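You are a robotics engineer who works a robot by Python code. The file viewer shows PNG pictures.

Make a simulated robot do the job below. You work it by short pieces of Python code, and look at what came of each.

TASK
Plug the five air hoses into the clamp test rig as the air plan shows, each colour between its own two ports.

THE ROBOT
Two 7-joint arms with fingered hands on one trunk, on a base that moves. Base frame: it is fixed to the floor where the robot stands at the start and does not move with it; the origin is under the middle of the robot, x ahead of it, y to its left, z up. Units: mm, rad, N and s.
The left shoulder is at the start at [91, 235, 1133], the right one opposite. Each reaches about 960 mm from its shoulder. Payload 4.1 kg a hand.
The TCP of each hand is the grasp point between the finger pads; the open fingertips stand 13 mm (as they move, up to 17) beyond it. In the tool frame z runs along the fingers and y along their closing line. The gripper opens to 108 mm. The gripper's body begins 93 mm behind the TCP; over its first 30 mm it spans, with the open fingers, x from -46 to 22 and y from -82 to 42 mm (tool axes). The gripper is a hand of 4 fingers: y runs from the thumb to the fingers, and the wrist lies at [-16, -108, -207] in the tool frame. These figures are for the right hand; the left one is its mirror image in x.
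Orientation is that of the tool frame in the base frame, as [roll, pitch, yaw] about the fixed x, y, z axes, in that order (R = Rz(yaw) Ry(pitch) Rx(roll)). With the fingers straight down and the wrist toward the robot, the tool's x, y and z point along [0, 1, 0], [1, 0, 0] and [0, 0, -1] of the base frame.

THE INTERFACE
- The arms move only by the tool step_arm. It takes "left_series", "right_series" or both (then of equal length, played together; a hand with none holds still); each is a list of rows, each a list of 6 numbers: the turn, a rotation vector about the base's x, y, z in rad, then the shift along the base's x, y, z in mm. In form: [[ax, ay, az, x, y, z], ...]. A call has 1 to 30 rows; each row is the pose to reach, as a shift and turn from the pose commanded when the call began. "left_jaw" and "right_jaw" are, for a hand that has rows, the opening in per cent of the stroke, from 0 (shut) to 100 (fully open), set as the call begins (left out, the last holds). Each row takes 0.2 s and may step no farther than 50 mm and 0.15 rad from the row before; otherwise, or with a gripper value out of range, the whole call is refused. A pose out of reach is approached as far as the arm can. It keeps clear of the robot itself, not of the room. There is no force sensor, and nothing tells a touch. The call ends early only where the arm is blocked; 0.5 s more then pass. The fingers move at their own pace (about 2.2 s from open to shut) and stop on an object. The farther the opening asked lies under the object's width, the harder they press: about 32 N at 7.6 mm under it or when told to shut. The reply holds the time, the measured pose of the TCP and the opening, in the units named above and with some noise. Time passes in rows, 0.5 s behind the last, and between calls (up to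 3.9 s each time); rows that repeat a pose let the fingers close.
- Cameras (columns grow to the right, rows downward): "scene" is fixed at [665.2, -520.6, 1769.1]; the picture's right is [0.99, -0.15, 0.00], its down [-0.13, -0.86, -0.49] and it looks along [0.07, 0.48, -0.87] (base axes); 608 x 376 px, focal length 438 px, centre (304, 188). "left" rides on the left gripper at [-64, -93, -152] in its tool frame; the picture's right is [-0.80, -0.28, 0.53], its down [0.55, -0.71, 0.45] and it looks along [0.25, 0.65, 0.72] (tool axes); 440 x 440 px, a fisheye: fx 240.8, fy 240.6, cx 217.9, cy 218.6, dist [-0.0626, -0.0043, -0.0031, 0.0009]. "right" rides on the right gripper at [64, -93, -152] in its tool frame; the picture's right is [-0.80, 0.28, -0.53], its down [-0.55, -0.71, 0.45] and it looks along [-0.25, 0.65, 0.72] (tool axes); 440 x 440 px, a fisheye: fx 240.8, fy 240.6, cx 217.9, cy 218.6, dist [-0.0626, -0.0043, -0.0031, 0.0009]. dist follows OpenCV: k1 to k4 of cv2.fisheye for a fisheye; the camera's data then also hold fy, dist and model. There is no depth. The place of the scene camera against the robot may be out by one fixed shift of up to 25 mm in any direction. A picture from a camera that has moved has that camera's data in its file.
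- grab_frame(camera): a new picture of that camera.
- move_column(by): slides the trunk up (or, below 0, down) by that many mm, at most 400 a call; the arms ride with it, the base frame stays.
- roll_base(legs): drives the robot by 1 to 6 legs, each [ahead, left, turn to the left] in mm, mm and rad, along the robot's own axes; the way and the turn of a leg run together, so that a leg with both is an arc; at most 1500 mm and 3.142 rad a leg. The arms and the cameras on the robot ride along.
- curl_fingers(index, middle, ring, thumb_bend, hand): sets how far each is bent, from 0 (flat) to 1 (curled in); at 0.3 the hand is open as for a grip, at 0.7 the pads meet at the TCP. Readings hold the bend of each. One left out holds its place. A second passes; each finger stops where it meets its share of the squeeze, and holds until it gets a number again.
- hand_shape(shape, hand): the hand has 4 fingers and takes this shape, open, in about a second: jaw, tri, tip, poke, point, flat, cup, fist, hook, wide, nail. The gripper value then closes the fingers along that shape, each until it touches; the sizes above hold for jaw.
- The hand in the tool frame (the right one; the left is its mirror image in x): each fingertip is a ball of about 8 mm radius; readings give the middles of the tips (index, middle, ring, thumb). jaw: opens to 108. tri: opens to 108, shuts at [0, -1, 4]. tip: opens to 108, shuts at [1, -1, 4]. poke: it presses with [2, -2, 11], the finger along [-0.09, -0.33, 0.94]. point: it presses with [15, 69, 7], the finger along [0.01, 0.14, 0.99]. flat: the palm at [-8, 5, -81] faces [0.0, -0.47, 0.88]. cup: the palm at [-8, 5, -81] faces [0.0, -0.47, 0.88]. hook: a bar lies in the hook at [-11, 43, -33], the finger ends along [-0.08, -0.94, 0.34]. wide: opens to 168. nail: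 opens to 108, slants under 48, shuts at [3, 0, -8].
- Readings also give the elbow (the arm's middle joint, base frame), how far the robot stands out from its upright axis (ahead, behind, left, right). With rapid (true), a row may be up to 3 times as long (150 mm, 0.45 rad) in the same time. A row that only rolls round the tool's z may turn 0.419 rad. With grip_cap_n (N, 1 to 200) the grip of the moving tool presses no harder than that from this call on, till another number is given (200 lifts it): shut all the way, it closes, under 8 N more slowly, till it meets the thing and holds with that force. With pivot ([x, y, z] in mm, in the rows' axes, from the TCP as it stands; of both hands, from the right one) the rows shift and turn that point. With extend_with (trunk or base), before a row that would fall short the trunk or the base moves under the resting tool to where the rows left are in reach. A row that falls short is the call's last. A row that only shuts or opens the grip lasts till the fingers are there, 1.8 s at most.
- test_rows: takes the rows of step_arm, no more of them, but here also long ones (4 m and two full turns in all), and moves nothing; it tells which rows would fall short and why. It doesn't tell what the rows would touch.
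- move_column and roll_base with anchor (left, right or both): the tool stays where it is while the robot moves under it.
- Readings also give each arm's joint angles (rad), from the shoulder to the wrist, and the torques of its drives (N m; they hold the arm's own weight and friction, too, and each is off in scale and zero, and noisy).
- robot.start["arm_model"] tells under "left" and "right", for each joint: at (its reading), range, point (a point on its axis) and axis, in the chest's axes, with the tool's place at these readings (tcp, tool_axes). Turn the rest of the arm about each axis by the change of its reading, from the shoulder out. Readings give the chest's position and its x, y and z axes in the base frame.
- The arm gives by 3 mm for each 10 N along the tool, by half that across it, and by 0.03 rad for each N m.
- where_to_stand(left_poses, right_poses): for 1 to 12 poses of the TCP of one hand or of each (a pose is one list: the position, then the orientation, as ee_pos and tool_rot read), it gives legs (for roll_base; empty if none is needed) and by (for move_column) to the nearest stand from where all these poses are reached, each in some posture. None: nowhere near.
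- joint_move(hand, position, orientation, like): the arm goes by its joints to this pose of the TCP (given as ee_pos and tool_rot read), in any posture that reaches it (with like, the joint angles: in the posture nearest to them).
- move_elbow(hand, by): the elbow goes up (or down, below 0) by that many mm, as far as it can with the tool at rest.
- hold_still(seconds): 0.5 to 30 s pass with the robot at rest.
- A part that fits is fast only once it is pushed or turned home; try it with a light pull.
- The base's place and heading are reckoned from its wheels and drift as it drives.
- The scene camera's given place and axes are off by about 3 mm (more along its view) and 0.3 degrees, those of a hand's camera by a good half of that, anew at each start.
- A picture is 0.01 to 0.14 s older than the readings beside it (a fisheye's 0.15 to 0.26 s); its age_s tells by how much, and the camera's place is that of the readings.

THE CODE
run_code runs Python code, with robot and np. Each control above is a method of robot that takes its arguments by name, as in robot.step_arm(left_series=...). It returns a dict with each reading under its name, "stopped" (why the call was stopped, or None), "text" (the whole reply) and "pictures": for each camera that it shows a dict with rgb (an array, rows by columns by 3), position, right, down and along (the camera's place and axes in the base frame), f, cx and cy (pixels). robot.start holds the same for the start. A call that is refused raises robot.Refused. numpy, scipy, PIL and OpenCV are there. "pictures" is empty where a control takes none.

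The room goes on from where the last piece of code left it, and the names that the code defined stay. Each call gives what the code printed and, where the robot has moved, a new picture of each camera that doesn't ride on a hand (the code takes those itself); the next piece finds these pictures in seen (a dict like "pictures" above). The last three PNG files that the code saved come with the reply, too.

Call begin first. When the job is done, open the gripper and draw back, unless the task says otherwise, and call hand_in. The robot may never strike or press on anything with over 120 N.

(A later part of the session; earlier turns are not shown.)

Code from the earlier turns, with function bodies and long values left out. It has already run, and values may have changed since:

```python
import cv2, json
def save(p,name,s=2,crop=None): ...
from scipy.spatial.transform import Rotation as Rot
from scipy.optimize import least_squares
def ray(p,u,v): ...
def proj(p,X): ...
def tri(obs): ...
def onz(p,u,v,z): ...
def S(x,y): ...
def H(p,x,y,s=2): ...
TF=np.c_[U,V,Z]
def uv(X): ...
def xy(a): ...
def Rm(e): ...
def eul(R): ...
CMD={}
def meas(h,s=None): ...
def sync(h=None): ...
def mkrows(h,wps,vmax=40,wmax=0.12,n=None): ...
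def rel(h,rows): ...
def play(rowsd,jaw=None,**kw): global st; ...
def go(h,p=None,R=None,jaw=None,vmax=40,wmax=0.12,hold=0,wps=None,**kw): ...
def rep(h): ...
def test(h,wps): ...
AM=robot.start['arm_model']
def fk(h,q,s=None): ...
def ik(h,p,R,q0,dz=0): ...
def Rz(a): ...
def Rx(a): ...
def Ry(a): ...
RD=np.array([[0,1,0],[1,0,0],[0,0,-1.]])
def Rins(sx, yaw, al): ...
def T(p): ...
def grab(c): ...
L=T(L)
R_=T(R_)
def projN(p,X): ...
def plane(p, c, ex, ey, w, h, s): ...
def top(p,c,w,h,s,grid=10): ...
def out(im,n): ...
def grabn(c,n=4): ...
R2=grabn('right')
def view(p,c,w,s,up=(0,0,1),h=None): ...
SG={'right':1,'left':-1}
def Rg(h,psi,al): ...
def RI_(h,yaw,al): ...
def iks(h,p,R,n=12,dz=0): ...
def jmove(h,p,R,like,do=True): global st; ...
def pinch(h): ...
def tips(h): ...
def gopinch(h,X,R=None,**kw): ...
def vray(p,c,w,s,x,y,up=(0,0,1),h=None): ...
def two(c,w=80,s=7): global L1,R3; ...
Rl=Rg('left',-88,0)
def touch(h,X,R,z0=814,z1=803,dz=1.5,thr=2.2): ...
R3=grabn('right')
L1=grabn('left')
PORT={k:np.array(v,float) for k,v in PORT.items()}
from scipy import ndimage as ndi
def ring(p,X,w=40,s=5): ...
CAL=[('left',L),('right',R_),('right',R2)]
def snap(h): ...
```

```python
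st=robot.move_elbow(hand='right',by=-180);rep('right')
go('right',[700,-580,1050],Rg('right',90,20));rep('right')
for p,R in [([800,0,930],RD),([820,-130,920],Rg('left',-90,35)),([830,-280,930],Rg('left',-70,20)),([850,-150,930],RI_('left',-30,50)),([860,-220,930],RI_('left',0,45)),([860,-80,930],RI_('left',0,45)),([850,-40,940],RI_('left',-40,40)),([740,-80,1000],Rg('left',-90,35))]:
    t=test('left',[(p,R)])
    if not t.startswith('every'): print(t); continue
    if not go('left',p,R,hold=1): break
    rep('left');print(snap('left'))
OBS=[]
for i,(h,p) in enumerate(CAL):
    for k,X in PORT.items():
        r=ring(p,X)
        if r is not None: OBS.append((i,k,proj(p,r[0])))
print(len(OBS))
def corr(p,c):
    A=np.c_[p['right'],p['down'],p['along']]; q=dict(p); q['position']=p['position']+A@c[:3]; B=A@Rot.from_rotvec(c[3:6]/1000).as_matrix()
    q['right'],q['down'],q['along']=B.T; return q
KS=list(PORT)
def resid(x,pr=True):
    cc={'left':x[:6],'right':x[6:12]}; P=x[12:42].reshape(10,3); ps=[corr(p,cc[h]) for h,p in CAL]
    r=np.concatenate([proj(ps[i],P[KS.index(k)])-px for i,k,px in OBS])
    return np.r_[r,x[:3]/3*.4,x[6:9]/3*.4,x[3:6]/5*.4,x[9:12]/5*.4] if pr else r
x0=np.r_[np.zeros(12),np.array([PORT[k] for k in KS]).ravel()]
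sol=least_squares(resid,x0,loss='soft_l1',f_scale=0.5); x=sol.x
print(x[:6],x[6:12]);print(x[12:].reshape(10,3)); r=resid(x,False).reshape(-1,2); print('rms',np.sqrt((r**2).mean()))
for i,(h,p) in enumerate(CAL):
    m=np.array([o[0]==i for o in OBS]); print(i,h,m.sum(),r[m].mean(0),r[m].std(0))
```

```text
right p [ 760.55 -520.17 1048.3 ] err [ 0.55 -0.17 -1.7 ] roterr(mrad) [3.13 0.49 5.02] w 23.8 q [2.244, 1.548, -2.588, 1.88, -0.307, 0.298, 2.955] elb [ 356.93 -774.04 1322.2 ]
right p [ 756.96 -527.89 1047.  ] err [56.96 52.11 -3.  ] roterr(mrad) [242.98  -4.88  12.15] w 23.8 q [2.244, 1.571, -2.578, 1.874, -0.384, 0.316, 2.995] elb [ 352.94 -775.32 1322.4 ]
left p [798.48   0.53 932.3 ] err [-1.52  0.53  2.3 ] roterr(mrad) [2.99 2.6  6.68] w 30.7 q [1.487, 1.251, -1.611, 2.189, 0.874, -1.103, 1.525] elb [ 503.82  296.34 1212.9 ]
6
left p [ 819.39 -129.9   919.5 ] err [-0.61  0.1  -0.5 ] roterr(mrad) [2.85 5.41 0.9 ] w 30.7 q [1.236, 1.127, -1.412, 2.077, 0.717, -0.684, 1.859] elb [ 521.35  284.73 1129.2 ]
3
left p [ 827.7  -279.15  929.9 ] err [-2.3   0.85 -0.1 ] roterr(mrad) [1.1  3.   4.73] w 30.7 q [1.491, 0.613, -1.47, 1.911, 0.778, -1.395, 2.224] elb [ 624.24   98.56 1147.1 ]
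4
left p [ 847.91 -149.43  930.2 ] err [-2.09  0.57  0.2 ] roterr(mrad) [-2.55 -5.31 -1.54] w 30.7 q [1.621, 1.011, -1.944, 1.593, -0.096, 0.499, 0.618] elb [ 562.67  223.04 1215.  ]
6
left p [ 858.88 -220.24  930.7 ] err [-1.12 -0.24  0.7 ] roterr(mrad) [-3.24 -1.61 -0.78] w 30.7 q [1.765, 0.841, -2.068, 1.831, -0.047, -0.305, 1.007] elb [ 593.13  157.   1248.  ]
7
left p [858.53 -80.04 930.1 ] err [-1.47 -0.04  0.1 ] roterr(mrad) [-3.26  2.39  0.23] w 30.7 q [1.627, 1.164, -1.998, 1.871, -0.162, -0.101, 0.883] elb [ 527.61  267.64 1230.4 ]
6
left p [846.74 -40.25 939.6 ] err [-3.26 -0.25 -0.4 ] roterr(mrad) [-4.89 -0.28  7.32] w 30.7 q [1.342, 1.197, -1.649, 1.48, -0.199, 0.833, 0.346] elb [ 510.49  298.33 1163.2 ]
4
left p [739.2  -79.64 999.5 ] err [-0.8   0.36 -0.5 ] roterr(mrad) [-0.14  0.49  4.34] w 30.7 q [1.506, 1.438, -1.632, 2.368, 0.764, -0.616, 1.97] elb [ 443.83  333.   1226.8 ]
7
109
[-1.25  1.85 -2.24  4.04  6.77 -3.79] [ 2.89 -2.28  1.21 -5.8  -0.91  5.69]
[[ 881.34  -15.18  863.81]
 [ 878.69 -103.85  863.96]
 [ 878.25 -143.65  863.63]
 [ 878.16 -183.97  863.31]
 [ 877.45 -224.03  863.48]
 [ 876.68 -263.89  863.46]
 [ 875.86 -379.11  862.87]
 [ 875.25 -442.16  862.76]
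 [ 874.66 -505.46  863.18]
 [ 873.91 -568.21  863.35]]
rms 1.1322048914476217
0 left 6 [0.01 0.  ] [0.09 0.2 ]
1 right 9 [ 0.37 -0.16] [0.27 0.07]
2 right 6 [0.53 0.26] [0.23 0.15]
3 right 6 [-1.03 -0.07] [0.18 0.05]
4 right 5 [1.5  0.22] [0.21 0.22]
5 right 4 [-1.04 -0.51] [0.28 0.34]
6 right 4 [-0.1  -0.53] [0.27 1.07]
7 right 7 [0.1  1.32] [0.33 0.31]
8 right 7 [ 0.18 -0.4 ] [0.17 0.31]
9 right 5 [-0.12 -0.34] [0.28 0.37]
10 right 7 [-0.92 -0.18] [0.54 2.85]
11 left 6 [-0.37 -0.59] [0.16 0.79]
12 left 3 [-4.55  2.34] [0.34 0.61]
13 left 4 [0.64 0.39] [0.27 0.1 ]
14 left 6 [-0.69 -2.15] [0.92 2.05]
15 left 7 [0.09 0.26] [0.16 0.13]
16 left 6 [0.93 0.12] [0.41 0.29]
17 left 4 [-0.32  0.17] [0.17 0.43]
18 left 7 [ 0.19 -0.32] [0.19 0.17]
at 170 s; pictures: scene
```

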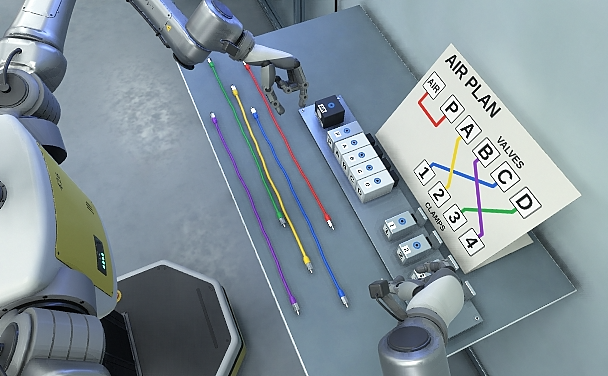

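```python
sync('right')
def play(rowsd,jaw=None,tol=6,**kw):
    global st
    n=max(len(r) for r in rowsd.values())
    for h in rowsd: rowsd[h]=rowsd[h]+[rowsd[h][-1]]*(n-len(rowsd[h]))
    for i in range(0,n,30):
        a={h+'_series':rel(h,r[i:i+30]) for h,r in rowsd.items()}
        if jaw is not None and i==0:
            for h in rowsd: a[h+'_jaw']=float(jaw)
        st=robot.step_arm(**a,**kw)
        for h,r in rowsd.items(): CMD[h]=r[i:i+30][-1]
        bad=[h for h in rowsd if np.linalg.norm(meas(h)[0]-CMD[h][0])>tol or Rot.from_matrix(meas(h)[1]@CMD[h][1].T).magnitude()>0.05]
        if st['stopped'] or bad:
            print('PROBLEM',st['stopped'],bad,[l for l in st['text'].split('\n') if not l.startswith(('left_','right_','chest','trunk t','robot x','stands','clock'))])
            for h in rowsd: rep(h); sync(h)
            raise RuntimeError('move fell short')
    return True
jmove('right',[740,-480,1050],Rg('right',90,10),[1.1,1.1,-1.1,2.1,0.9,-1.2,1.4])
Rt=RI_('left',0,45); go('left',[860,-150,930],Rt); st=robot.hold_still(seconds=1)
def portoff(h,k):
    p=grabn(h,2); r=ring(p,PORT[k]); return proj(p,r[0]),r[0]
for d in [(0,0,0),(0,0,0),(0,1,0),(0,2,0),(0,1,0),(0,0,0),(0,0,1),(0,0,2),(0,0,0),(0,-1,0),(0,0,0)]:
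    go('left',np.array([860,-150,930])+d); a=portoff('left','B'); m=meas('left'); st=robot.hold_still(seconds=1); b=portoff('left','B')
    print(d,'read',m[0]-[860,-150,930],meas('left')[0]-[860,-150,930],Rot.from_matrix(meas('left')[1]@Rt.T).as_rotvec()*1000,'px',a[0],b[0],'port',b[1][:2])
```

```text
ik [ 1.32  1.47 -1.07  2.3   1.25 -1.16  1.3 ] 0.004473790642150571 0.20964372946975995
path min [ 740.   -526.72 1049.43] max [ 844.58 -461.94 1145.4 ]
None
right p [ 739.97 -480.63 1050.2 ] err [-0.03 -0.63  0.2 ] roterr(mrad) [-1.53 -0.4  -0.39] w 23.8 q [1.306, 1.475, -1.052, 2.314, 1.251, -1.178, 1.306] elb [ 409.51 -792.87 1211.  ]
(0, 0, 0) read [-1.4  -0.53  1.5 ] [-1.4  -0.53  1.5 ] [ 0.43 -2.6   5.89] px [268.76 238.93] [268.77 238.94] port [ 881.73 -189.3 ]
(0, 0, 0) read [-1.4  -0.53  1.5 ] [-1.4  -0.53  1.5 ] [ 0.43 -2.6   5.89] px [268.74 238.94] [268.75 238.95] port [ 881.76 -189.32]
(0, 1, 0) read [-1.31  0.9   1.  ] [-1.26  1.1   0.9 ] [ 0.43 -3.6   5.89] px [268.74 238.94] [268.71 238.03] port [ 880.43 -186.73]
(0, 2, 0) read [-1.95  0.87  0.8 ] [-1.97  0.77  0.8 ] [ 0.43 -3.6   5.89] px [268.69 238.02] [268.17 237.44] port [ 881.83 -188.3 ]
(0, 1, 0) read [-1.34  0.81  0.4 ] [-1.41  0.93  0.4 ] [-0.41 -2.6   7.05] px [267.73 237.6 ] [268.19 238.16] port [ 878.18 -186.06]
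(0, 0, 0) read [-0.84 -0.37  1.1 ] [-0.63 -0.01  1.  ] [-0.41 -2.6   7.05] px [268.21 238.18] [268.52 238.67] port [ 878.71 -187.36]
(0, 0, 1) read [-1.01  0.51  1.2 ] [-0.98  0.6   1.2 ] [-0.41 -2.6   7.05] px [268.49 238.71] [269.4  238.54] port [ 879.85 -187.18]
(0, 0, 2) read [-0.62 -0.33  2.  ] [-0.62 -0.33  2.  ] [-0.41 -2.6   7.05] px [269.42 238.56] [270.29 238.47] port [ 880.04 -187.7 ]
(0, 0, 0) read [-0.98  0.6   0.6 ] [-1.01  0.51  0.5 ] [-0.41 -2.6   7.05] px [269.6  238.81] [268.52 239.09] port [ 878.59 -187.75]
(0, -1, 0) read [-1.01  0.51  0.5 ] [-0.98  0.6   0.5 ] [-0.41 -2.6   7.05] px [268.51 239.08] [268.55 239.06] port [ 878.53 -187.74]
(0, 0, 0) read [0.31 0.04 0.5 ] [0.44 0.11 0.4 ] [-0.28 -4.6   4.19] px [268.52 239.05] [268.44 238.07] port [ 880.16 -188.64]
at 193 s; pictures: scene
```

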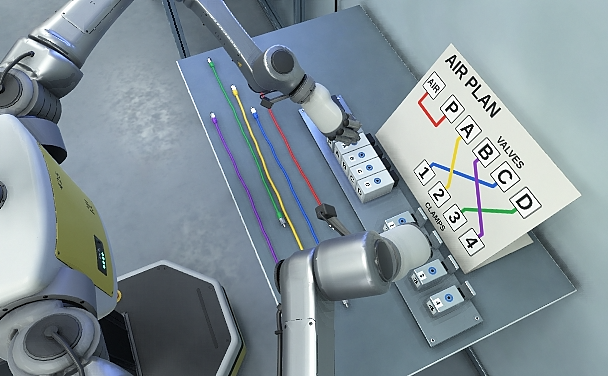

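```python
NOM={}
for h in ('left','right'):
    p=T(robot.grab_frame(camera=h)['pictures'][h]); a,B=meas(h); A=np.c_[p['right'],p['down'],p['along']]
    Rn=Rot.from_matrix(B.T@A).as_matrix(); NOM[h]=(B.T@(p['position']-a),Rn); print(NOM[h])
CC={'left':np.zeros(6),'right':np.zeros(6)}
def still(t=0.6):
    global st
    st=robot.hold_still(seconds=t)
def shot(h,n=3,cmd=True,raw=False):
    p=grabn(h,n); a,B=CMD[h] if cmd else meas(h)
    p['position']=a+B@NOM[h][0]; p['right'],p['down'],p['along']=(B@NOM[h][1]).T; p['tool']=(a.copy(),B.copy())
    return p if raw else corr(p,CC[h])
def ikp(h,p,R,q0=None,ze=1080):
    rg=np.array(AM[h]['range']); mid=rg.mean(1); half=(rg[:,1]-rg[:,0])/2; best=None
    def f(q):
        a,B,P=fk(h,q); return np.r_[(a-p),200*Rot.from_matrix(B@R.T).as_rotvec(),1.0*((q-mid)/half)**4,(P[3][2]-ze)/150,0.2*(q[4]-0.6)]
    for q0 in ([q0] if q0 is not None else [[1.1,.9,-1.2,2,.7,-.9,1.6],[1.1,.9,-1.2,1.7,.3,-.3,0],[1.1,.9,-1.2,1.5,-.3,.5,0.4]]):
        s=least_squares(f,np.clip(q0,rg[:,0]+.01,rg[:,1]-.01),bounds=(rg[:,0],rg[:,1]),max_nfev=80)
        if best is None or s.cost<best.cost: best=s
    return best.x,np.linalg.norm(best.fun[:6]),np.min(np.minimum(best.x-rg[:,0],rg[:,1]-best.x))
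def jgo(h,p,R,q0=None,ze=1100,zmin=900,umax=900,verbose=False,dry=False):
    global st
    p=np.array(p,float); q=np.array(st[h+'_joint angles']); q2,e,m=ikp(h,p,R,q0,ze)
    path=np.array([fk(h,q+(q2-q)*t)[0] for t in np.linspace(0,1,15)])
    if verbose or dry: print('ik',q2,round(e,1),round(m,2),'path',path.min(0),path.max(0))
    if dry: return q2
    if e>3 or path[:,2].min()<zmin or path[:,0].max()>umax: print('ik',q2,e,m,'path',path.min(0),path.max(0)); raise RuntimeError('bad joint path')
    st=robot.joint_move(hand=h,position=[float(x) for x in xy(p)],orientation=[float(x) for x in eul(TF@R)],like=[float(x) for x in q2])
    CMD[h]=(p,R)
    if st['stopped'] or np.linalg.norm(meas(h)[0]-p)>6: print(st['text']); sync(h); raise RuntimeError('joint move stopped')
CAL=[]
def snap(h):
    still(); p=shot(h,2,raw=True); CAL.append((h,p)); return sum(ring(p,X) is not None for X in PORT.values())
PORT={k:v.copy() for k,v in zip(KS,x[12:].reshape(10,3))}
go('left',[800,-100,980],RI_('left',0,45))
for p,R in [([800,0,950],RD),([820,-130,940],Rg('left',-90,35)),([830,-280,945],Rg('left',-70,20)),([850,-150,945],RI_('left',-30,50)),([860,-220,940],RI_('left',0,45)),([860,-80,940],RI_('left',0,45)),([850,-40,945],RI_('left',-40,40)),([720,-20,1020],Rg('left',-90,35))]:
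    jgo('left',p,R); rep('left');print(snap('left'))
```

```text
(array([ -64.53,  -92.5 , -153.26]), array([[-0.8 ,  0.55,  0.25],
       [-0.28, -0.71,  0.65],
       [ 0.53,  0.45,  0.72]]))
(array([  65.43,  -92.67, -151.01]), array([[-0.8 , -0.55, -0.25],
       [ 0.28, -0.71,  0.65],
       [-0.53,  0.45,  0.72]]))
left p [799.27  -1.14 950.  ] err [-0.73 -1.14  0.  ] roterr(mrad) [-3.    0.6  -3.32] w 30.7 q [1.077, 1.136, -0.986, 2.175, 0.894, -1.426, 1.276] elb [ 505.28  298.63 1103.4 ]
6
left p [ 820.08 -130.4   940.3 ] err [ 0.08 -0.4   0.3 ] roterr(mrad) [ 4.86 -2.14 -1.84] w 30.7 q [1.093, 1.084, -1.15, 2.093, 0.819, -0.84, 1.689] elb [ 517.34  286.36 1090.7 ]
8
left p [ 829.09 -280.15  944.8 ] err [-0.91 -0.15 -0.2 ] roterr(mrad) [-2.97  2.51 -3.62] w 30.7 q [1.367, 0.571, -1.264, 1.901, 0.733, -1.532, 2.079] elb [ 620.06   98.06 1097.9 ]
4
ik [ 1.24  0.95 -1.22  1.42 -0.9   0.82  1.2 ] 0.0006680610961402712 1.0926696675780234 path [ 826.44 -303.31  945.  ] [ 912.18 -150.   1093.27]
Traceback (most recent call last):
  File "code33", line 38, in <module>
    jgo('left',p,R); rep('left');print(snap('left'))
    ~~~^^^^^^^^^^^^
  File "code33", line 28, in jgo
    if e>3 or path[:,2].min()<zmin or path[:,0].max()>umax: print('ik',q2,e,m,'path',path.min(0),path.max(0)); raise RuntimeError('bad joint path')
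                                                                                                               ^^^^^^^^^^^^^^^^^^^^^^^^^^^^^^^^^^^^
RuntimeError: bad joint path
at 201 s; pictures: scene
```

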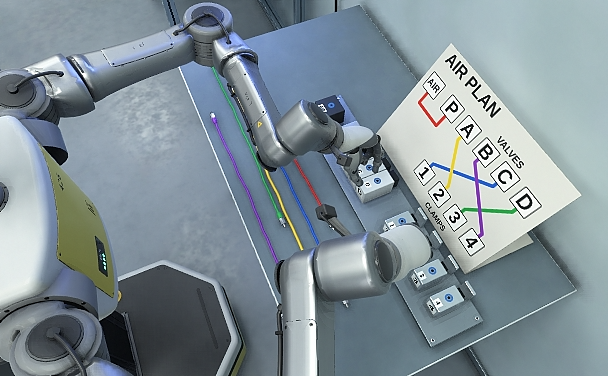

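```python
for p,R in [([800,-420,950],RD),([820,-330,940],Rg('right',90,35)),([830,-500,945],Rg('right',70,20)),([850,-380,945],RI_('right',30,50)),([860,-300,940],RI_('right',0,45)),([860,-440,940],RI_('right',0,45)),([850,-480,945],RI_('right',40,40)),([760,-480,1000],Rg('right',90,20))]:
    jgo('right',p,R); rep('right');print(snap('right'))
OBS=[]
for i,(h,p) in enumerate(CAL):
    for k,X in PORT.items():
        r=ring(p,X)
        if r is not None: OBS.append((i,k,proj(p,r[0])))
x0=np.r_[np.zeros(12),np.array([PORT[k] for k in KS]).ravel()]
sol=least_squares(resid,x0,loss='soft_l1',f_scale=0.3); x=sol.x
print(x[:6],x[6:12]);print(x[12:].reshape(10,3)); r=resid(x,False).reshape(-1,2); print('rms',np.sqrt((r**2).mean()))
for i,(h,p) in enumerate(CAL):
    m=np.array([o[0]==i for o in OBS]); print(i,h,m.sum(),r[m].mean(0),r[m].std(0))
```

```text
right p [ 800.41 -420.6   950.  ] err [ 0.41 -0.6   0.  ] roterr(mrad) [ 5.    3.59 -1.31] w 23.8 q [1.141, 1.066, -1.051, 2.152, 0.885, -1.436, 1.312] elb [ 511.   -726.27 1107.2 ]
4
right p [ 820.39 -331.7   940.8 ] err [ 0.39 -1.7   0.8 ] roterr(mrad) [-2.85  3.77 -3.69] w 23.8 q [1.075, 1.077, -1.127, 2.075, 0.853, -0.829, 1.628] elb [ 501.69 -736.25 1087.1 ]
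2
right p [ 830.54 -500.56  945.3 ] err [ 0.54 -0.56  0.3 ] roterr(mrad) [10.19  1.87  1.68] w 23.8 q [0.944, 1.236, -0.916, 2.091, 0.867, -1.178, 1.597] elb [ 446.93 -777.31 1093.9 ]
4
ik [ 1.18  1.04 -1.19  1.38 -0.8   0.93  1.02] 0.0005545674445546494 1.0740269138144547 path [ 825.92 -500.29  945.  ] [ 927.36 -351.78 1088.63]
Traceback (most recent call last):
  File "code34", line 3, in <module>
    jgo('right',p,R); rep('right');print(snap('right'))
    ~~~^^^^^^^^^^^^^
  File "code33", line 28, in jgo
    if e>3 or path[:,2].min()<zmin or path[:,0].max()>umax: print('ik',q2,e,m,'path',path.min(0),path.max(0)); raise RuntimeError('bad joint path')
                                                                                                               ^^^^^^^^^^^^^^^^^^^^^^^^^^^^^^^^^^^^
RuntimeError: bad joint path
at 207 s; pictures: scene
```

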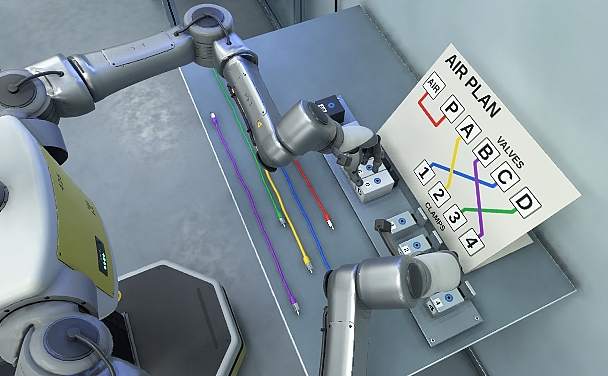

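```python
CAL=CAL[:4]+CAL[5:]
go('right',[760,-560,1020],Rg('right',80,20))
go('left',[780,-150,980])
for p,R in [([850,-150,945],RI_('left',-30,50)),([860,-220,940],RI_('left',0,45)),([860,-80,940],RI_('left',0,45)),([850,-40,945],RI_('left',-40,40)),([720,20,1020],Rg('left',-90,35))]:
    jgo('left',p,R,umax=950); rep('left');print(snap('left'))
for p,R in [([820,-330,945],Rg('right',90,35)),([850,-380,945],RI_('right',30,50)),([860,-300,940],RI_('right',0,45)),([860,-440,940],RI_('right',0,45)),([850,-480,945],RI_('right',40,40)),([760,-480,1000],Rg('right',90,20))]:
    jgo('right',p,R,umax=950); rep('right');print(snap('right'))
OBS=[]
for i,(h,p) in enumerate(CAL):
    for k,X in PORT.items():
        r=ring(p,X)
        if r is not None: OBS.append((i,k,proj(p,r[0])))
x0=np.r_[np.zeros(12),np.array([PORT[k] for k in KS]).ravel()]
sol=least_squares(resid,x0,loss='soft_l1',f_scale=0.3); x=sol.x
print(x[:6],x[6:12]);print(x[12:].reshape(10,3)); r=resid(x,False).reshape(-1,2); print('rms',np.sqrt((r**2).mean()))
for i,(h,p) in enumerate(CAL):
    m=np.array([o[0]==i for o in OBS]); print(i,h,m.sum(),r[m].mean(0),r[m].std(0))
```

```text
left p [ 848.66 -149.33  946.  ] err [-1.34  0.67  1.  ] roterr(mrad) [-1.17  6.59  2.49] w 30.7 q [1.133, 0.939, -0.913, 1.806, 1.796, -0.895, -1.37] elb [ 549.85  246.42 1080.9 ]
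6
left p [ 860.4  -220.76  940.7 ] err [ 0.4  -0.76  0.7 ] roterr(mrad) [ 1.83 -1.61 -4.69] w 30.7 q [1.267, 0.845, -1.325, 1.967, 0.663, -0.71, -0.068] elb [ 584.98  203.58 1101.4 ]
7
left p [859.29 -78.8  939.5 ] err [-0.71  1.2  -0.5 ] roterr(mrad) [ 0.28 -1.6  -6.24] w 30.7 q [1.094, 1.131, -1.157, 2.056, 0.932, -0.597, -0.41] elb [ 508.28  297.07 1097.3 ]
6
left p [850.27 -39.87 946.1 ] err [0.27 0.13 1.1 ] roterr(mrad) [-3.47  2.46  0.55] w 30.7 q [1.117, 1.138, -1.251, 1.396, -0.525, 0.949, 0.574] elb [ 510.61  300.99 1113.3 ]
4
left p [ 719.18   19.93 1020.2 ] err [-0.82 -0.07  0.2 ] roterr(mrad) [-2.13 -0.49  5.02] w 30.7 q [0.553, 1.417, -0.358, 2.361, 1.271, -0.962, 1.333] elb [ 364.09  380.75 1095.7 ]
7
right p [ 821.06 -331.16  945.2 ] err [ 1.06 -1.16  0.2 ] roterr(mrad) [-2.86  2.95 -1.27] w 23.8 q [1.087, 1.082, -1.119, 2.075, 0.88, -0.831, 1.62] elb [ 502.17 -734.51 1092.8 ]
5
right p [ 850.55 -380.12  946.  ] err [ 0.55 -0.12  1.  ] roterr(mrad) [ 2.82  0.62 -2.22] w 23.8 q [1.166, 1.054, -1.182, 1.395, -0.799, 0.925, 1.025] elb [ 517.63 -722.92 1110.1 ]
5
right p [ 859.73 -299.13  940.  ] err [-0.27  0.87  0.  ] roterr(mrad) [-0.42  0.4  -1.35] w 23.8 q [1.192, 0.974, -1.253, 2.009, 0.792, -0.644, -0.246] elb [ 542.12 -695.26 1099.9 ]
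7
right p [ 862.01 -440.59  939.8 ] err [ 2.01 -0.59 -0.2 ] roterr(mrad) [ 1.13 -0.6  -0.81] w 23.8 q [0.979, 1.208, -1.002, 2.016, 1.211, -0.583, -0.74] elb [ 460.09 -771.   1098.4 ]
6
right p [ 849.8  -479.75  944.5 ] err [-0.2   0.25 -0.5 ] roterr(mrad) [ 1.85 -2.8  -3.52] w 23.8 q [1.058, 1.159, -1.175, 1.258, -0.524, 1.131, 0.483] elb [ 481.32 -755.82 1104.7 ]
4
right p [ 758.66 -478.34  998.8 ] err [-1.34  1.66 -1.2 ] roterr(mrad) [ 2.94 -2.43  0.79] w 23.8 q [0.812, 1.311, -0.632, 2.246, 1.138, -1.154, 1.227] elb [ 408.55 -800.08 1107.3 ]
8
[ 2.14  2.5   0.5   2.36  2.16 -1.56] [ 3.4  -2.31  1.72 -5.91 -1.1  -1.14]
[[ 879.28  -15.7   861.25]
 [ 877.87 -105.34  861.49]
 [ 877.64 -145.33  861.49]
 [ 877.33 -185.28  861.48]
 [ 877.03 -225.23  861.6 ]
 [ 876.88 -265.28  861.63]
 [ 875.92 -380.09  862.1 ]
 [ 875.29 -442.87  862.62]
 [ 874.75 -505.38  862.74]
 [ 874.17 -567.92  862.81]]
rms 0.38069262430104783
0 left 6 [-0.02 -0.19] [0.08 0.27]
1 left 8 [-0.17  0.09] [0.08 0.19]
2 left 4 [0.84 0.49] [0.06 0.07]
3 right 4 [-0.34 -0.5 ] [0.13 0.44]
4 right 4 [-0.11  0.03] [0.05 0.03]
5 left 6 [-0.03 -0.8 ] [0.15 0.47]
6 left 7 [-0.1  -0.15] [0.15 0.1 ]
7 left 6 [0.59 0.41] [0.25 0.24]
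8 left 4 [-0.33  0.29] [0.17 0.14]
9 left 7 [ 0.04 -0.14] [0.07 0.16]
10 right 5 [0.53 0.13] [0.09 0.08]
11 right 5 [-0.1  -0.23] [0.18 0.33]
12 right 7 [ 0.04 -0.13] [0.05 0.19]
13 right 6 [0.27 0.39] [0.13 0.25]
14 right 4 [-0.07  0.28] [0.05 0.31]
15 right 8 [-0.23 -0.16] [0.3  0.35]
at 244 s; pictures: scene
```

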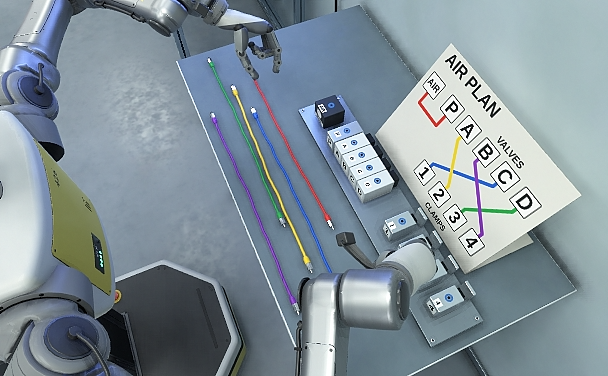

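```python
CC={'left':x[:6].copy(),'right':x[6:12].copy()}; PORT={k:v.copy() for k,v in zip(KS,x[12:].reshape(10,3))}
jgo('right',[742,-350,920],RD); go('right',[742,-340,860]); still(); rep('right')
R3=shot('right'); out(top(R3,[742,-290,805.5],120,70,7),'a.png')
for X in ([780,-260,1000],[800,-260,960]):
  for rg_,rt in [(75,-15),(60,-30),(-15,75),(0,90)]:
    a=ikp('right',np.array(X,float),Ry(-rg_)@RD); b=ikp('left',np.array(X,float),Ry(-rt)@Rg('left',-90,45))
    print(X,rg_,rt,a[0],round(a[1],1),round(a[2],2),fk('right',a[0])[2][3],'|',b[0],round(b[1],1),round(b[2],2))
```

```text
right p [ 741.74 -339.16  860.4 ] err [-0.26  0.84  0.4 ] roterr(mrad) [1.   0.41 1.68] w 23.8 q [1.093, 0.897, -1.29, 2.25, 0.611, -1.504, 1.585] elb [ 539.25 -686.89 1057.8 ]
[780, -260, 1000] 75 -15 [ 1.14  0.64 -1.67  1.98 -0.84 -1.78  1.87] 0.0 0.22 [ 576.01 -600.87 1021.12] | [ 1.17  0.82 -1.01  2.06  1.04 -1.06  1.88] 0.0 0.45
[780, -260, 1000] 60 -30 [ 1.19  0.68 -1.61  2.13 -0.53 -1.77  1.81] 0.0 0.24 [ 580.83 -607.52 1044.62] | [ 1.2   0.76 -0.92  1.92  1.36 -1.18  1.8 ] 0.0 0.59
[780, -260, 1000] -15 75 [ 1.38  0.66 -1.    1.9   1.19 -1.74  1.39] 0.0 0.26 [ 605.77 -581.47 1129.64] | [ 0.94  0.78 -1.36  1.79 -1.36 -0.9   2.62] 0.1 0.38
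[780, -260, 1000] 0 90 [ 1.33  0.7  -1.07  2.08  0.9  -1.71  1.5 ] 0.0 0.29 [ 598.36 -598.49 1116.49] | [ 1.05  0.75 -1.52  1.65 -1.57 -1.13  2.72] 0.0 0.28
[800, -260, 960] 75 -15 [ 1.14  0.61 -1.75  1.85 -0.83 -1.77  2.  ] 0.0 0.23 [ 578.03 -591.86 1016.39] | [ 1.18  0.82 -1.12  1.98  1.   -0.93  1.87] 0.0 0.53
[800, -260, 960] 60 -30 [ 1.2   0.66 -1.7   2.02 -0.54 -1.73  1.93] 0.0 0.28 [ 582.86 -602.36 1043.77] | [ 1.2   0.76 -1.02  1.85  1.35 -1.07  1.75] 0.0 0.67
[800, -260, 960] -15 75 [ 1.34  0.65 -1.07  1.83  1.13 -1.66  1.36] 0.0 0.35 [ 605.37 -579.12 1113.45] | [ 1.11  0.75 -1.65  1.66 -1.34 -1.11  2.79] 0.0 0.22
[800, -260, 960] 0 90 [ 1.3   0.69 -1.15  2.01  0.83 -1.62  1.49] 0.0 0.39 [ 596.71 -598.82 1102.53] | [ 0.88  0.71 -1.34  1.92  1.59  1.   -0.75] 0.1 0.6
at 247 s; pictures: scene, a.png
```

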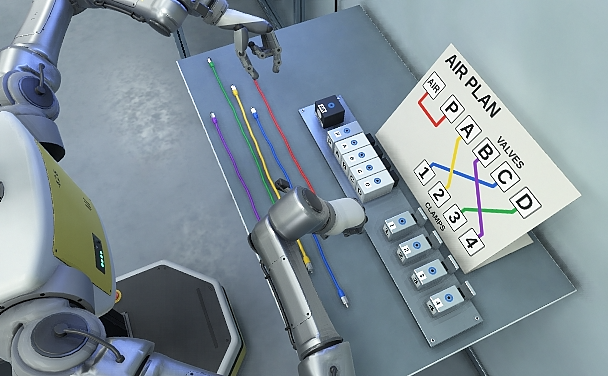

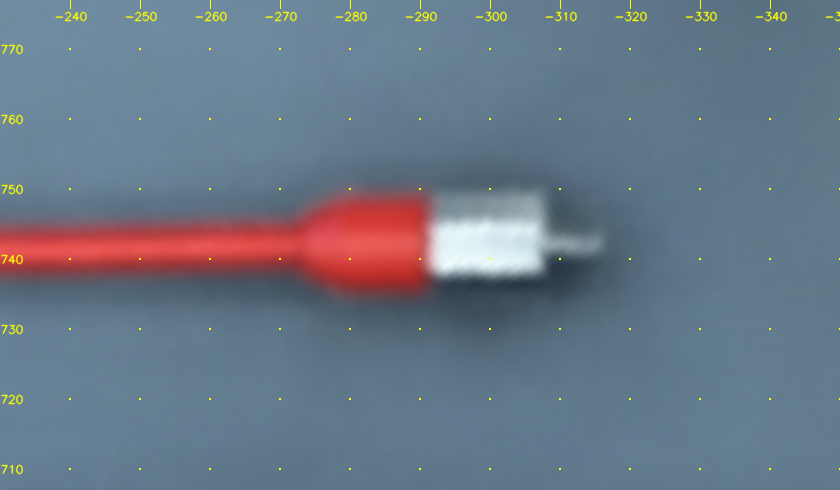

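```python
def pick(h,face,psi,d=7.0,zt=799.3,jaw=21,cap=8):
    # face: (u,v) of the hex's front face, psi: heading of the tip; the tip lies on the ring finger's side
    t=Rz(psi)@[1,0,0]; R=Rg(h,psi+180,0); c=np.array([face[0],face[1],0])-d*t
    p=c-R@np.array([2.4*SG[h],0.,0]); p[2]=835
    go(h,p,R,jaw=jaw,vmax=20,hold=2)
    p[2]=806; go(h,p.copy(),vmax=8); tq0=np.array(st[h+'_joint torques']); 
    p[2]=zt; go(h,p.copy(),vmax=2.5); rep(h); print('dtorque',np.array(st[h+'_joint torques'])-tq0, tips(h)[[0,3]])
    go(h,jaw=0,hold=7,grip_cap_n=cap); print(st[h+'_grip_width'],st[h+'_fingertips'])
    p[2]=835; go(h,p.copy(),vmax=7); still(); print(st[h+'_grip_width'],st[h+'_fingertips'])
def two(c,w=80,s=7,cmd=True):
    global L1,R3
    R3=shot('right',cmd=cmd);L1=shot('left',cmd=cmd); return np.hstack([view(L1,c,w,s),view(R3,c,w,s)])
pick('right',(742.3,-307.5),-89.5)
out(two([742,-295,835]),'a.png')
```

```text
right p [ 741.81 -304.1   801.7 ] err [-0.45 -1.2   2.4 ] roterr(mrad) [-0.98 -1.6   1.95] w 23.2 q [1.028, 0.764, -1.37, 2.133, 0.471, -1.478, 1.613] elb [ 545.2  -650.46 1017.1 ]
dtorque [-2.03 -1.16 -1.43 -0.17  0.47  0.15 -0.04] [[ 760.68 -301.89  809.53]
 [ 722.9  -304.09  810.97]]
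8.1 [[3.3, 12.6, -8.0], [-8.9, -4.3, -58.0], [-27.2, -7.1, -65.8], [1.9, -10.9, -8.9]]
4.5 [[2.5, 11.3, -8.0], [-8.4, -3.1, -63.0], [-27.3, -5.0, -70.7], [1.4, -9.5, -9.0]]
at 255 s; pictures: scene, a.png
```

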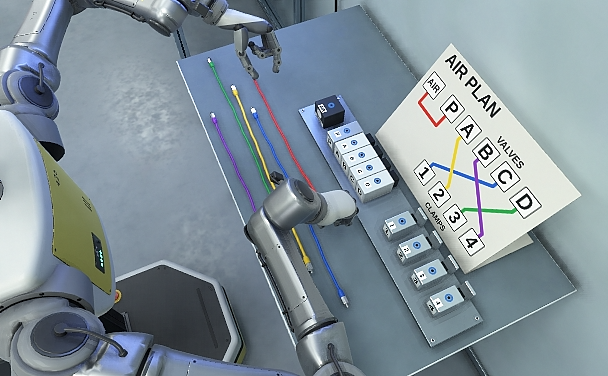

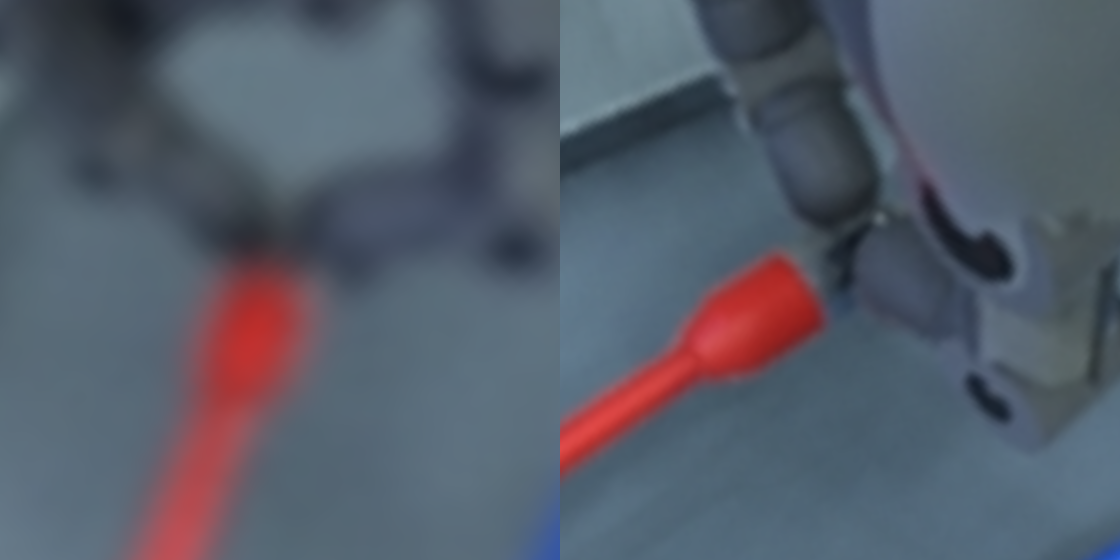

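```python
RGv=Ry(-70)@RD
go('right',wps=[([760,-290,890],Ry(-25)@RD),([770,-270,950],RGv)],vmax=15,wmax=0.08); rep('right'); print(st['right_fingertips'])
RT=Ry(20)@Rg('left',-90,45)
jgo('left',[770,-150,990],RT,verbose=True); still()
out(two([770,-255,948],90,7),'a.png'); save(L1,'l.png')
```

```text
right p [ 769.58 -269.46  951.  ] err [-0.42  0.54  1.  ] roterr(mrad) [-0.    1.14  2.68] w 4.6 q [1.009, 0.641, -1.644, 1.976, -0.881, -1.737, 1.861] elb [ 552.74 -612.8   985.4 ]
[[2.5, 11.3, -8.0], [-8.4, -3.1, -63.0], [-27.3, -5.0, -70.7], [1.4, -9.5, -9.0]]
ik [ 1.07  1.06 -0.93  2.11  1.29 -0.99  1.69] 0.0 0.4 path [ 715.24 -150.    990.  ] [ 770.     21.77 1023.5 ]
at 262 s; pictures: scene, a.png, l.png
```

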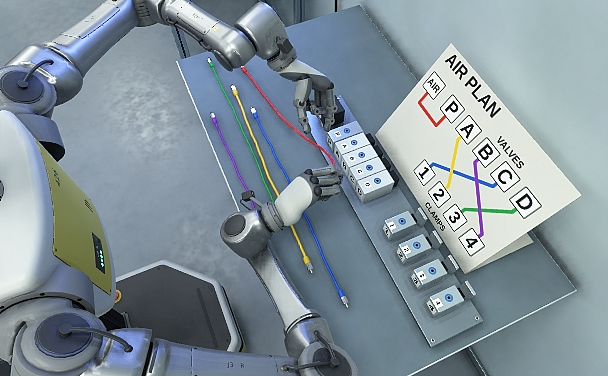

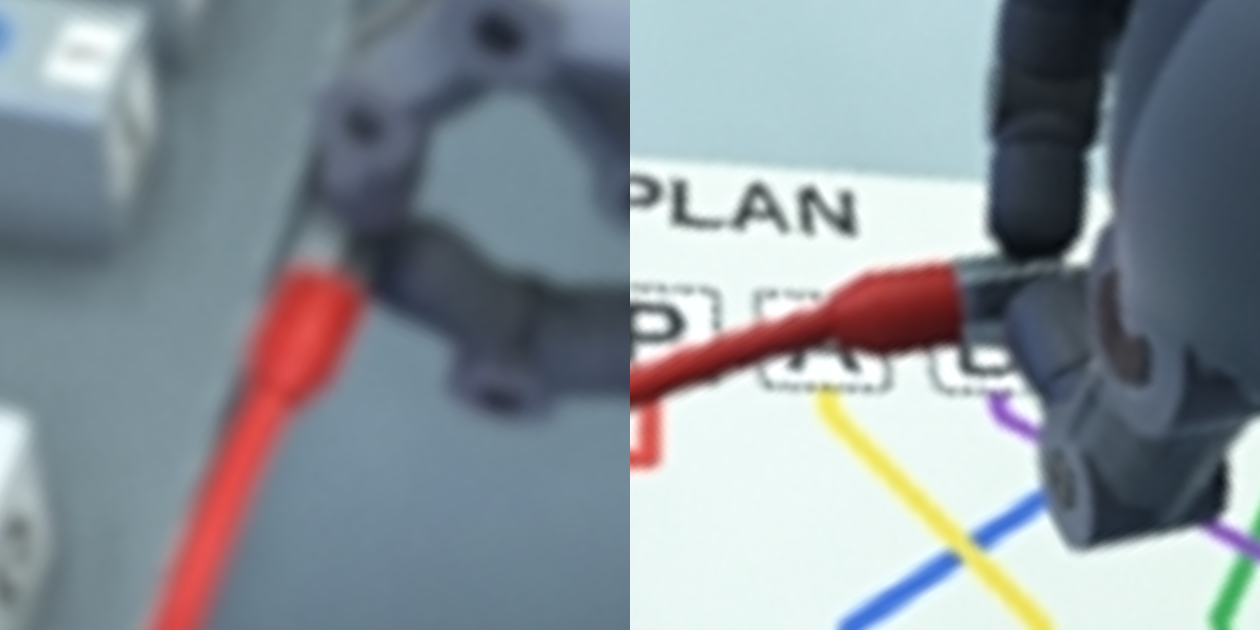

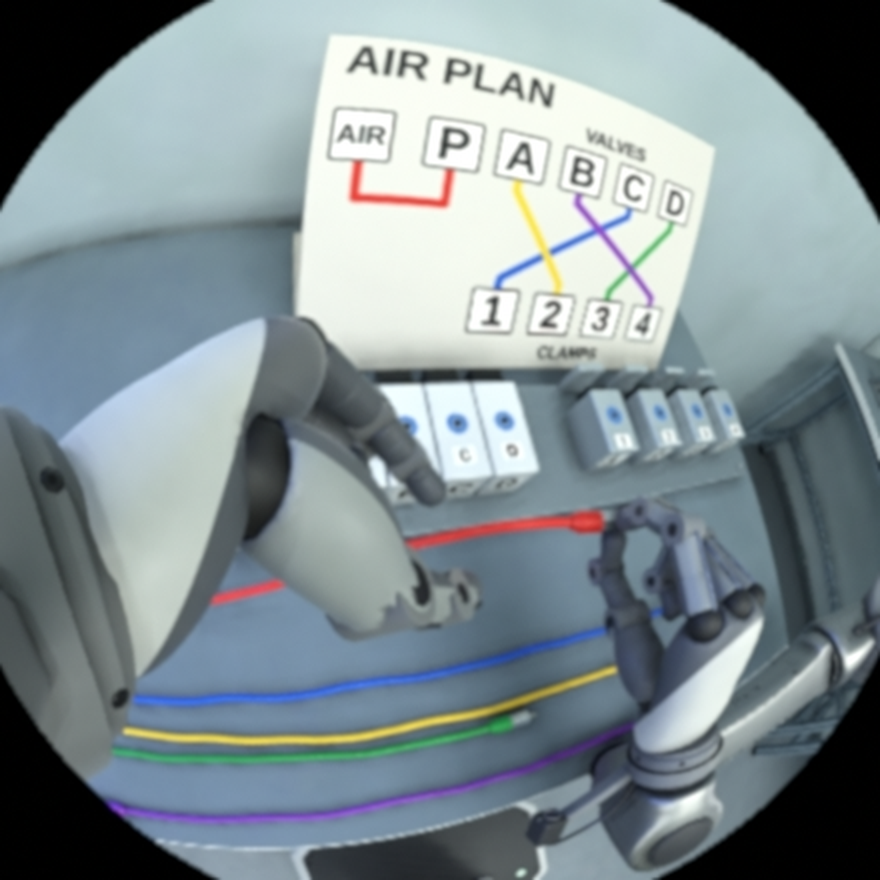

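```python
def pt(c,w,s,a,b):
    X,e=tri([vray(L1,c,w,s,*a),vray(R3,c,w,s,b[0]-int(w*s),b[1])]); print(X,e); return X
c=[770,-255,948]
J=pt(c,90,7,(322,280),(955,303)); Bk=pt(c,90,7,(282,395),(830,322))
t=(J-Bk)/np.linalg.norm(J-Bk); print(t,np.linalg.norm(J-Bk)); print(CMD['right'][1].T@(J-CMD['right'][0]),CMD['right'][1].T@t)
def Rtake(h,t,al,w):
    # w: rough direction from the hand to the plug, across the plug
    d=w-t*(w@t); d/=np.linalg.norm(d); a=np.radians(al); z=np.sin(a)*t+np.cos(a)*d; x=SG[h]*(np.cos(a)*t-np.sin(a)*d)
    return np.c_[x,np.cross(z,x),z]
RT=Rtake('left',t,42,Ry(20)@[0,0,-1.])
TIPP={'left':np.array([0.,-1.0,4.0]),'right':np.array([0.,-1.0,4.0])}
G=J-4.5*t
pT=G-RT@(TIPP['left']+[0,0,-1.5])
print(test('left',[(pT-RT[:,2]*60,RT),(pT,RT)]))
go('left',wps=[(pT-RT[:,2]*60,RT),(pT-RT[:,2]*25,RT)],jaw=27,vmax=20,grip_cap_n=20); still(); rep('left');print(st['left_fingertips'])
out(two(c,90,7),'a.png')
```

```text
[ 770.25 -257.73  950.69] [1.4, 1.4]
[ 771.72 -239.62  947.16] [1.1, 1.1]
[-0.08 -0.98  0.19] 18.513616912375838
[12.27  0.73  0.  ] [-0.98  0.15 -0.14]
every row is in reach
left fingertips at the last pose, as now bent (base frame): [[833.0, -37.0, 940.0], [810.0, 11.0, 973.0], [802.0, 27.0, 966.0], [788.0, -40.0, 956.0]]
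left p [ 781.47 -232.18  964.9 ] err [1.16 0.21 0.08] roterr(mrad) [-0.61 -0.36 -1.12] w 28.1 q [1.028, 0.862, -0.935, 2.002, 1.253, -0.885, 1.62] elb [ 551.11  231.13 1048.7 ]
[[0.3, 23.4, 5.9], [9.6, -4.8, -50.9], [27.7, -8.0, -59.3], [1.2, -23.6, 2.7]]
at 264 s; pictures: scene, a.png
```

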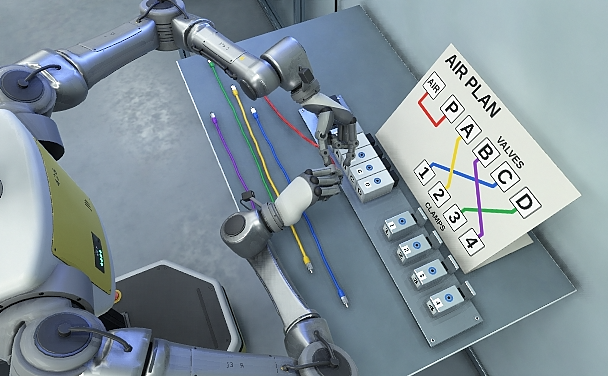

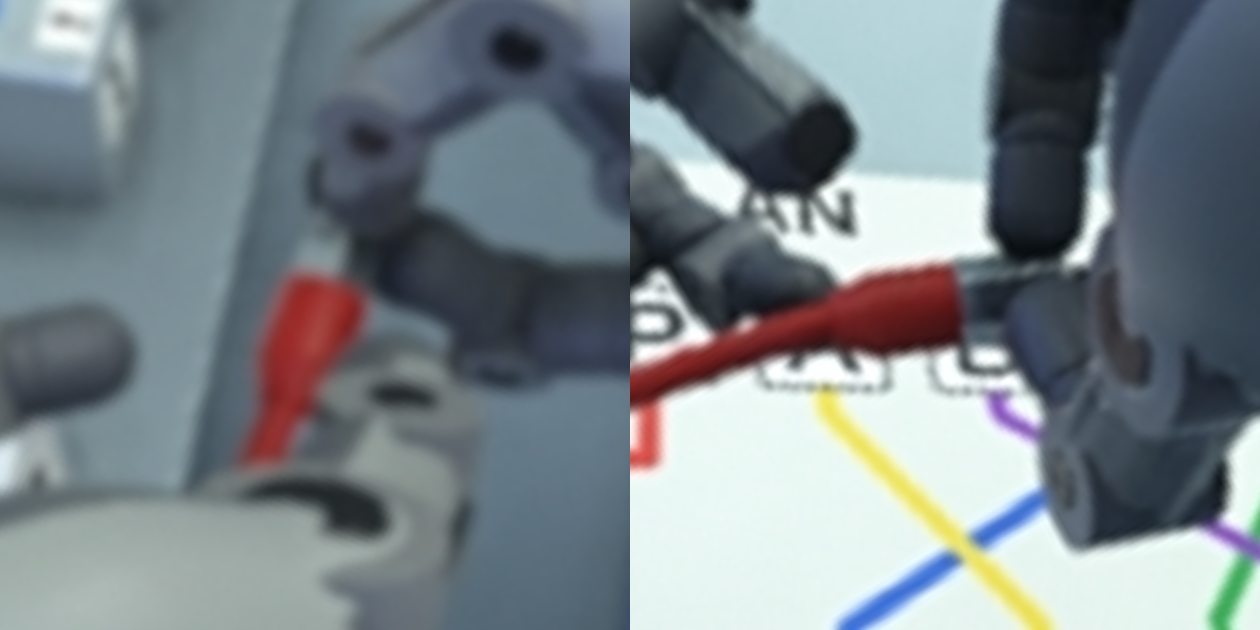

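```python
go('left',pT,vmax=8); still(); rep('left'); rep('right')
def mark(im,p,c,w,s,pts,col=(0,255,0),up=(0,0,1),x0=0,r=3):
    c=np.array(c,float); d=c-p['position']; D=np.linalg.norm(d); d/=D; ex=np.cross(d,up); ex/=np.linalg.norm(ex); ey=np.cross(d,ex)
    for X in pts:
        q=np.array(X)-p['position']; q=q*D/(q@d); cv2.circle(im,(int(round((q@ex+w/2)*s))+x0,int(round((q@ey+w/2)*s))),r,col,1,cv2.LINE_AA)
def ctips(h): return np.array(st[h+'_fingertips'])@CMD[h][1].T+CMD[h][0]
def twom(c,w,s,pts):
    im=np.ascontiguousarray(two(c,w,s)); mark(im,L1,c,w,s,pts); mark(im,R3,c,w,s,pts,x0=int(w*s)); return im
out(twom(c,70,9,list(ctips('left')[[0,3]])+[G]),'a.png')
```

```text
left p [ 772.54 -250.56  952.3 ] err [0.2  0.99 1.42] roterr(mrad) [-0.61 -0.36 -1.12] w 28.1 q [1.011, 0.819, -0.956, 2.011, 1.176, -0.887, 1.667] elb [ 552.99  221.06 1035.7 ]
right p [ 769.15 -271.    950.8 ] err [-0.85 -1.    0.8 ] roterr(mrad) [1.   1.14 2.68] w 4.9 q [1.007, 0.642, -1.646, 1.974, -0.885, -1.735, 1.862] elb [ 547.45 -613.93  985.  ]
at 266 s; pictures: scene, a.png
```

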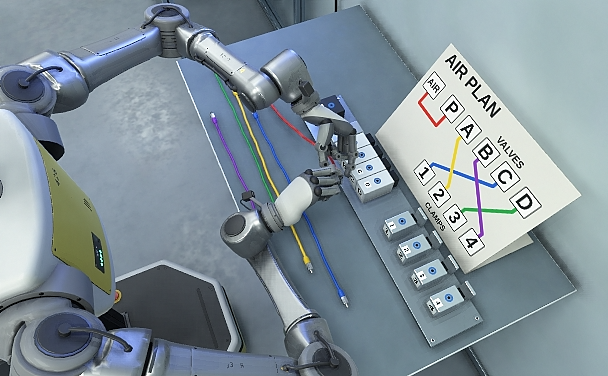

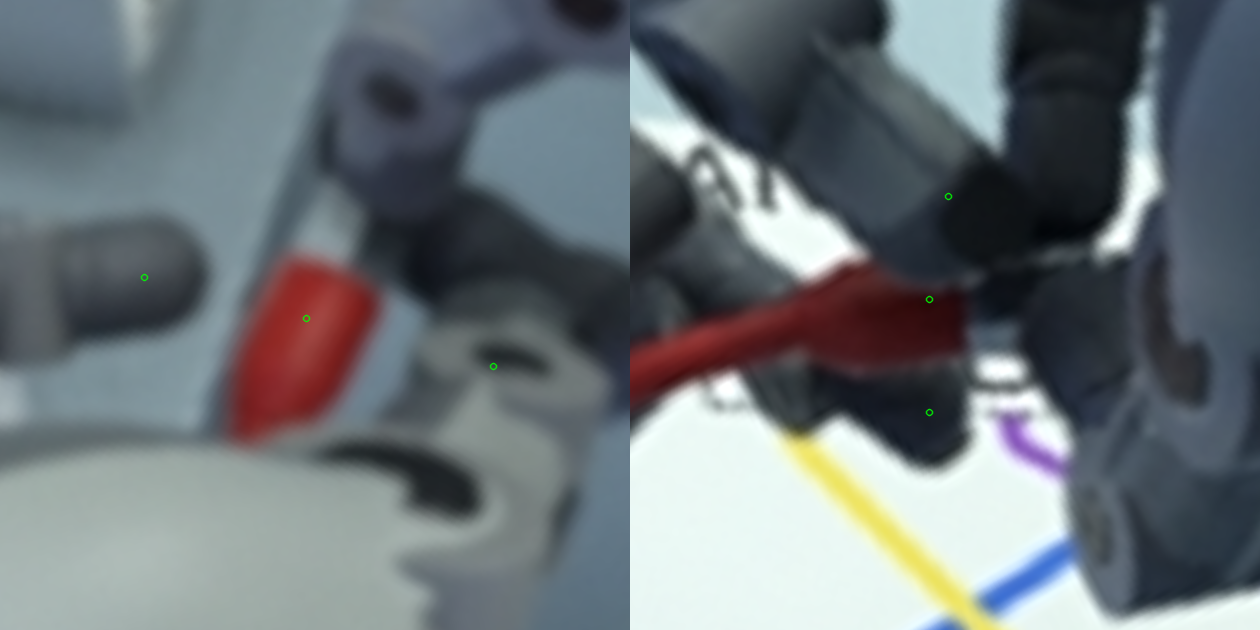

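```python
go('left',jaw=0,hold=5,grip_cap_n=20); still(); rep('left'); print(st['left_fingertips'])
a=twom(c,70,8,list(ctips('left')[[0,3]])+[G])
go('right',jaw=30,hold=5); 
go('right',CMD['right'][0]-RGv[:,2]*15+[0,-15,0],vmax=8); still(); rep('left'); print(st['left_fingertips'])
b=twom(c,70,8,list(ctips('left')[[0,3]])+[G])
out(np.vstack([a,b]),'a.png')
```

```text
left p [ 772.63 -250.59  952.1 ] err [0.3  0.96 1.22] roterr(mrad) [-0.61 -0.36 -1.12] w 3.9 q [1.011, 0.819, -0.956, 2.011, 1.175, -0.887, 1.669] elb [ 552.99  221.06 1035.7 ]
[[-1.9, 8.4, 5.0], [10.2, -1.4, -63.2], [26.9, -5.3, -71.2], [0.7, -12.6, 3.4]]
left p [ 772.63 -250.59  952.3 ] err [0.3  0.96 1.42] roterr(mrad) [-0.61 -0.36 -1.12] w 3.6 q [1.014, 0.82, -0.955, 2.012, 1.18, -0.888, 1.669] elb [ 552.99  221.06 1035.7 ]
[[-1.9, 8.4, 5.0], [10.2, -1.4, -63.2], [26.9, -5.3, -71.2], [0.1, -13.1, 2.8]]
at 273 s; pictures: scene, a.png
```

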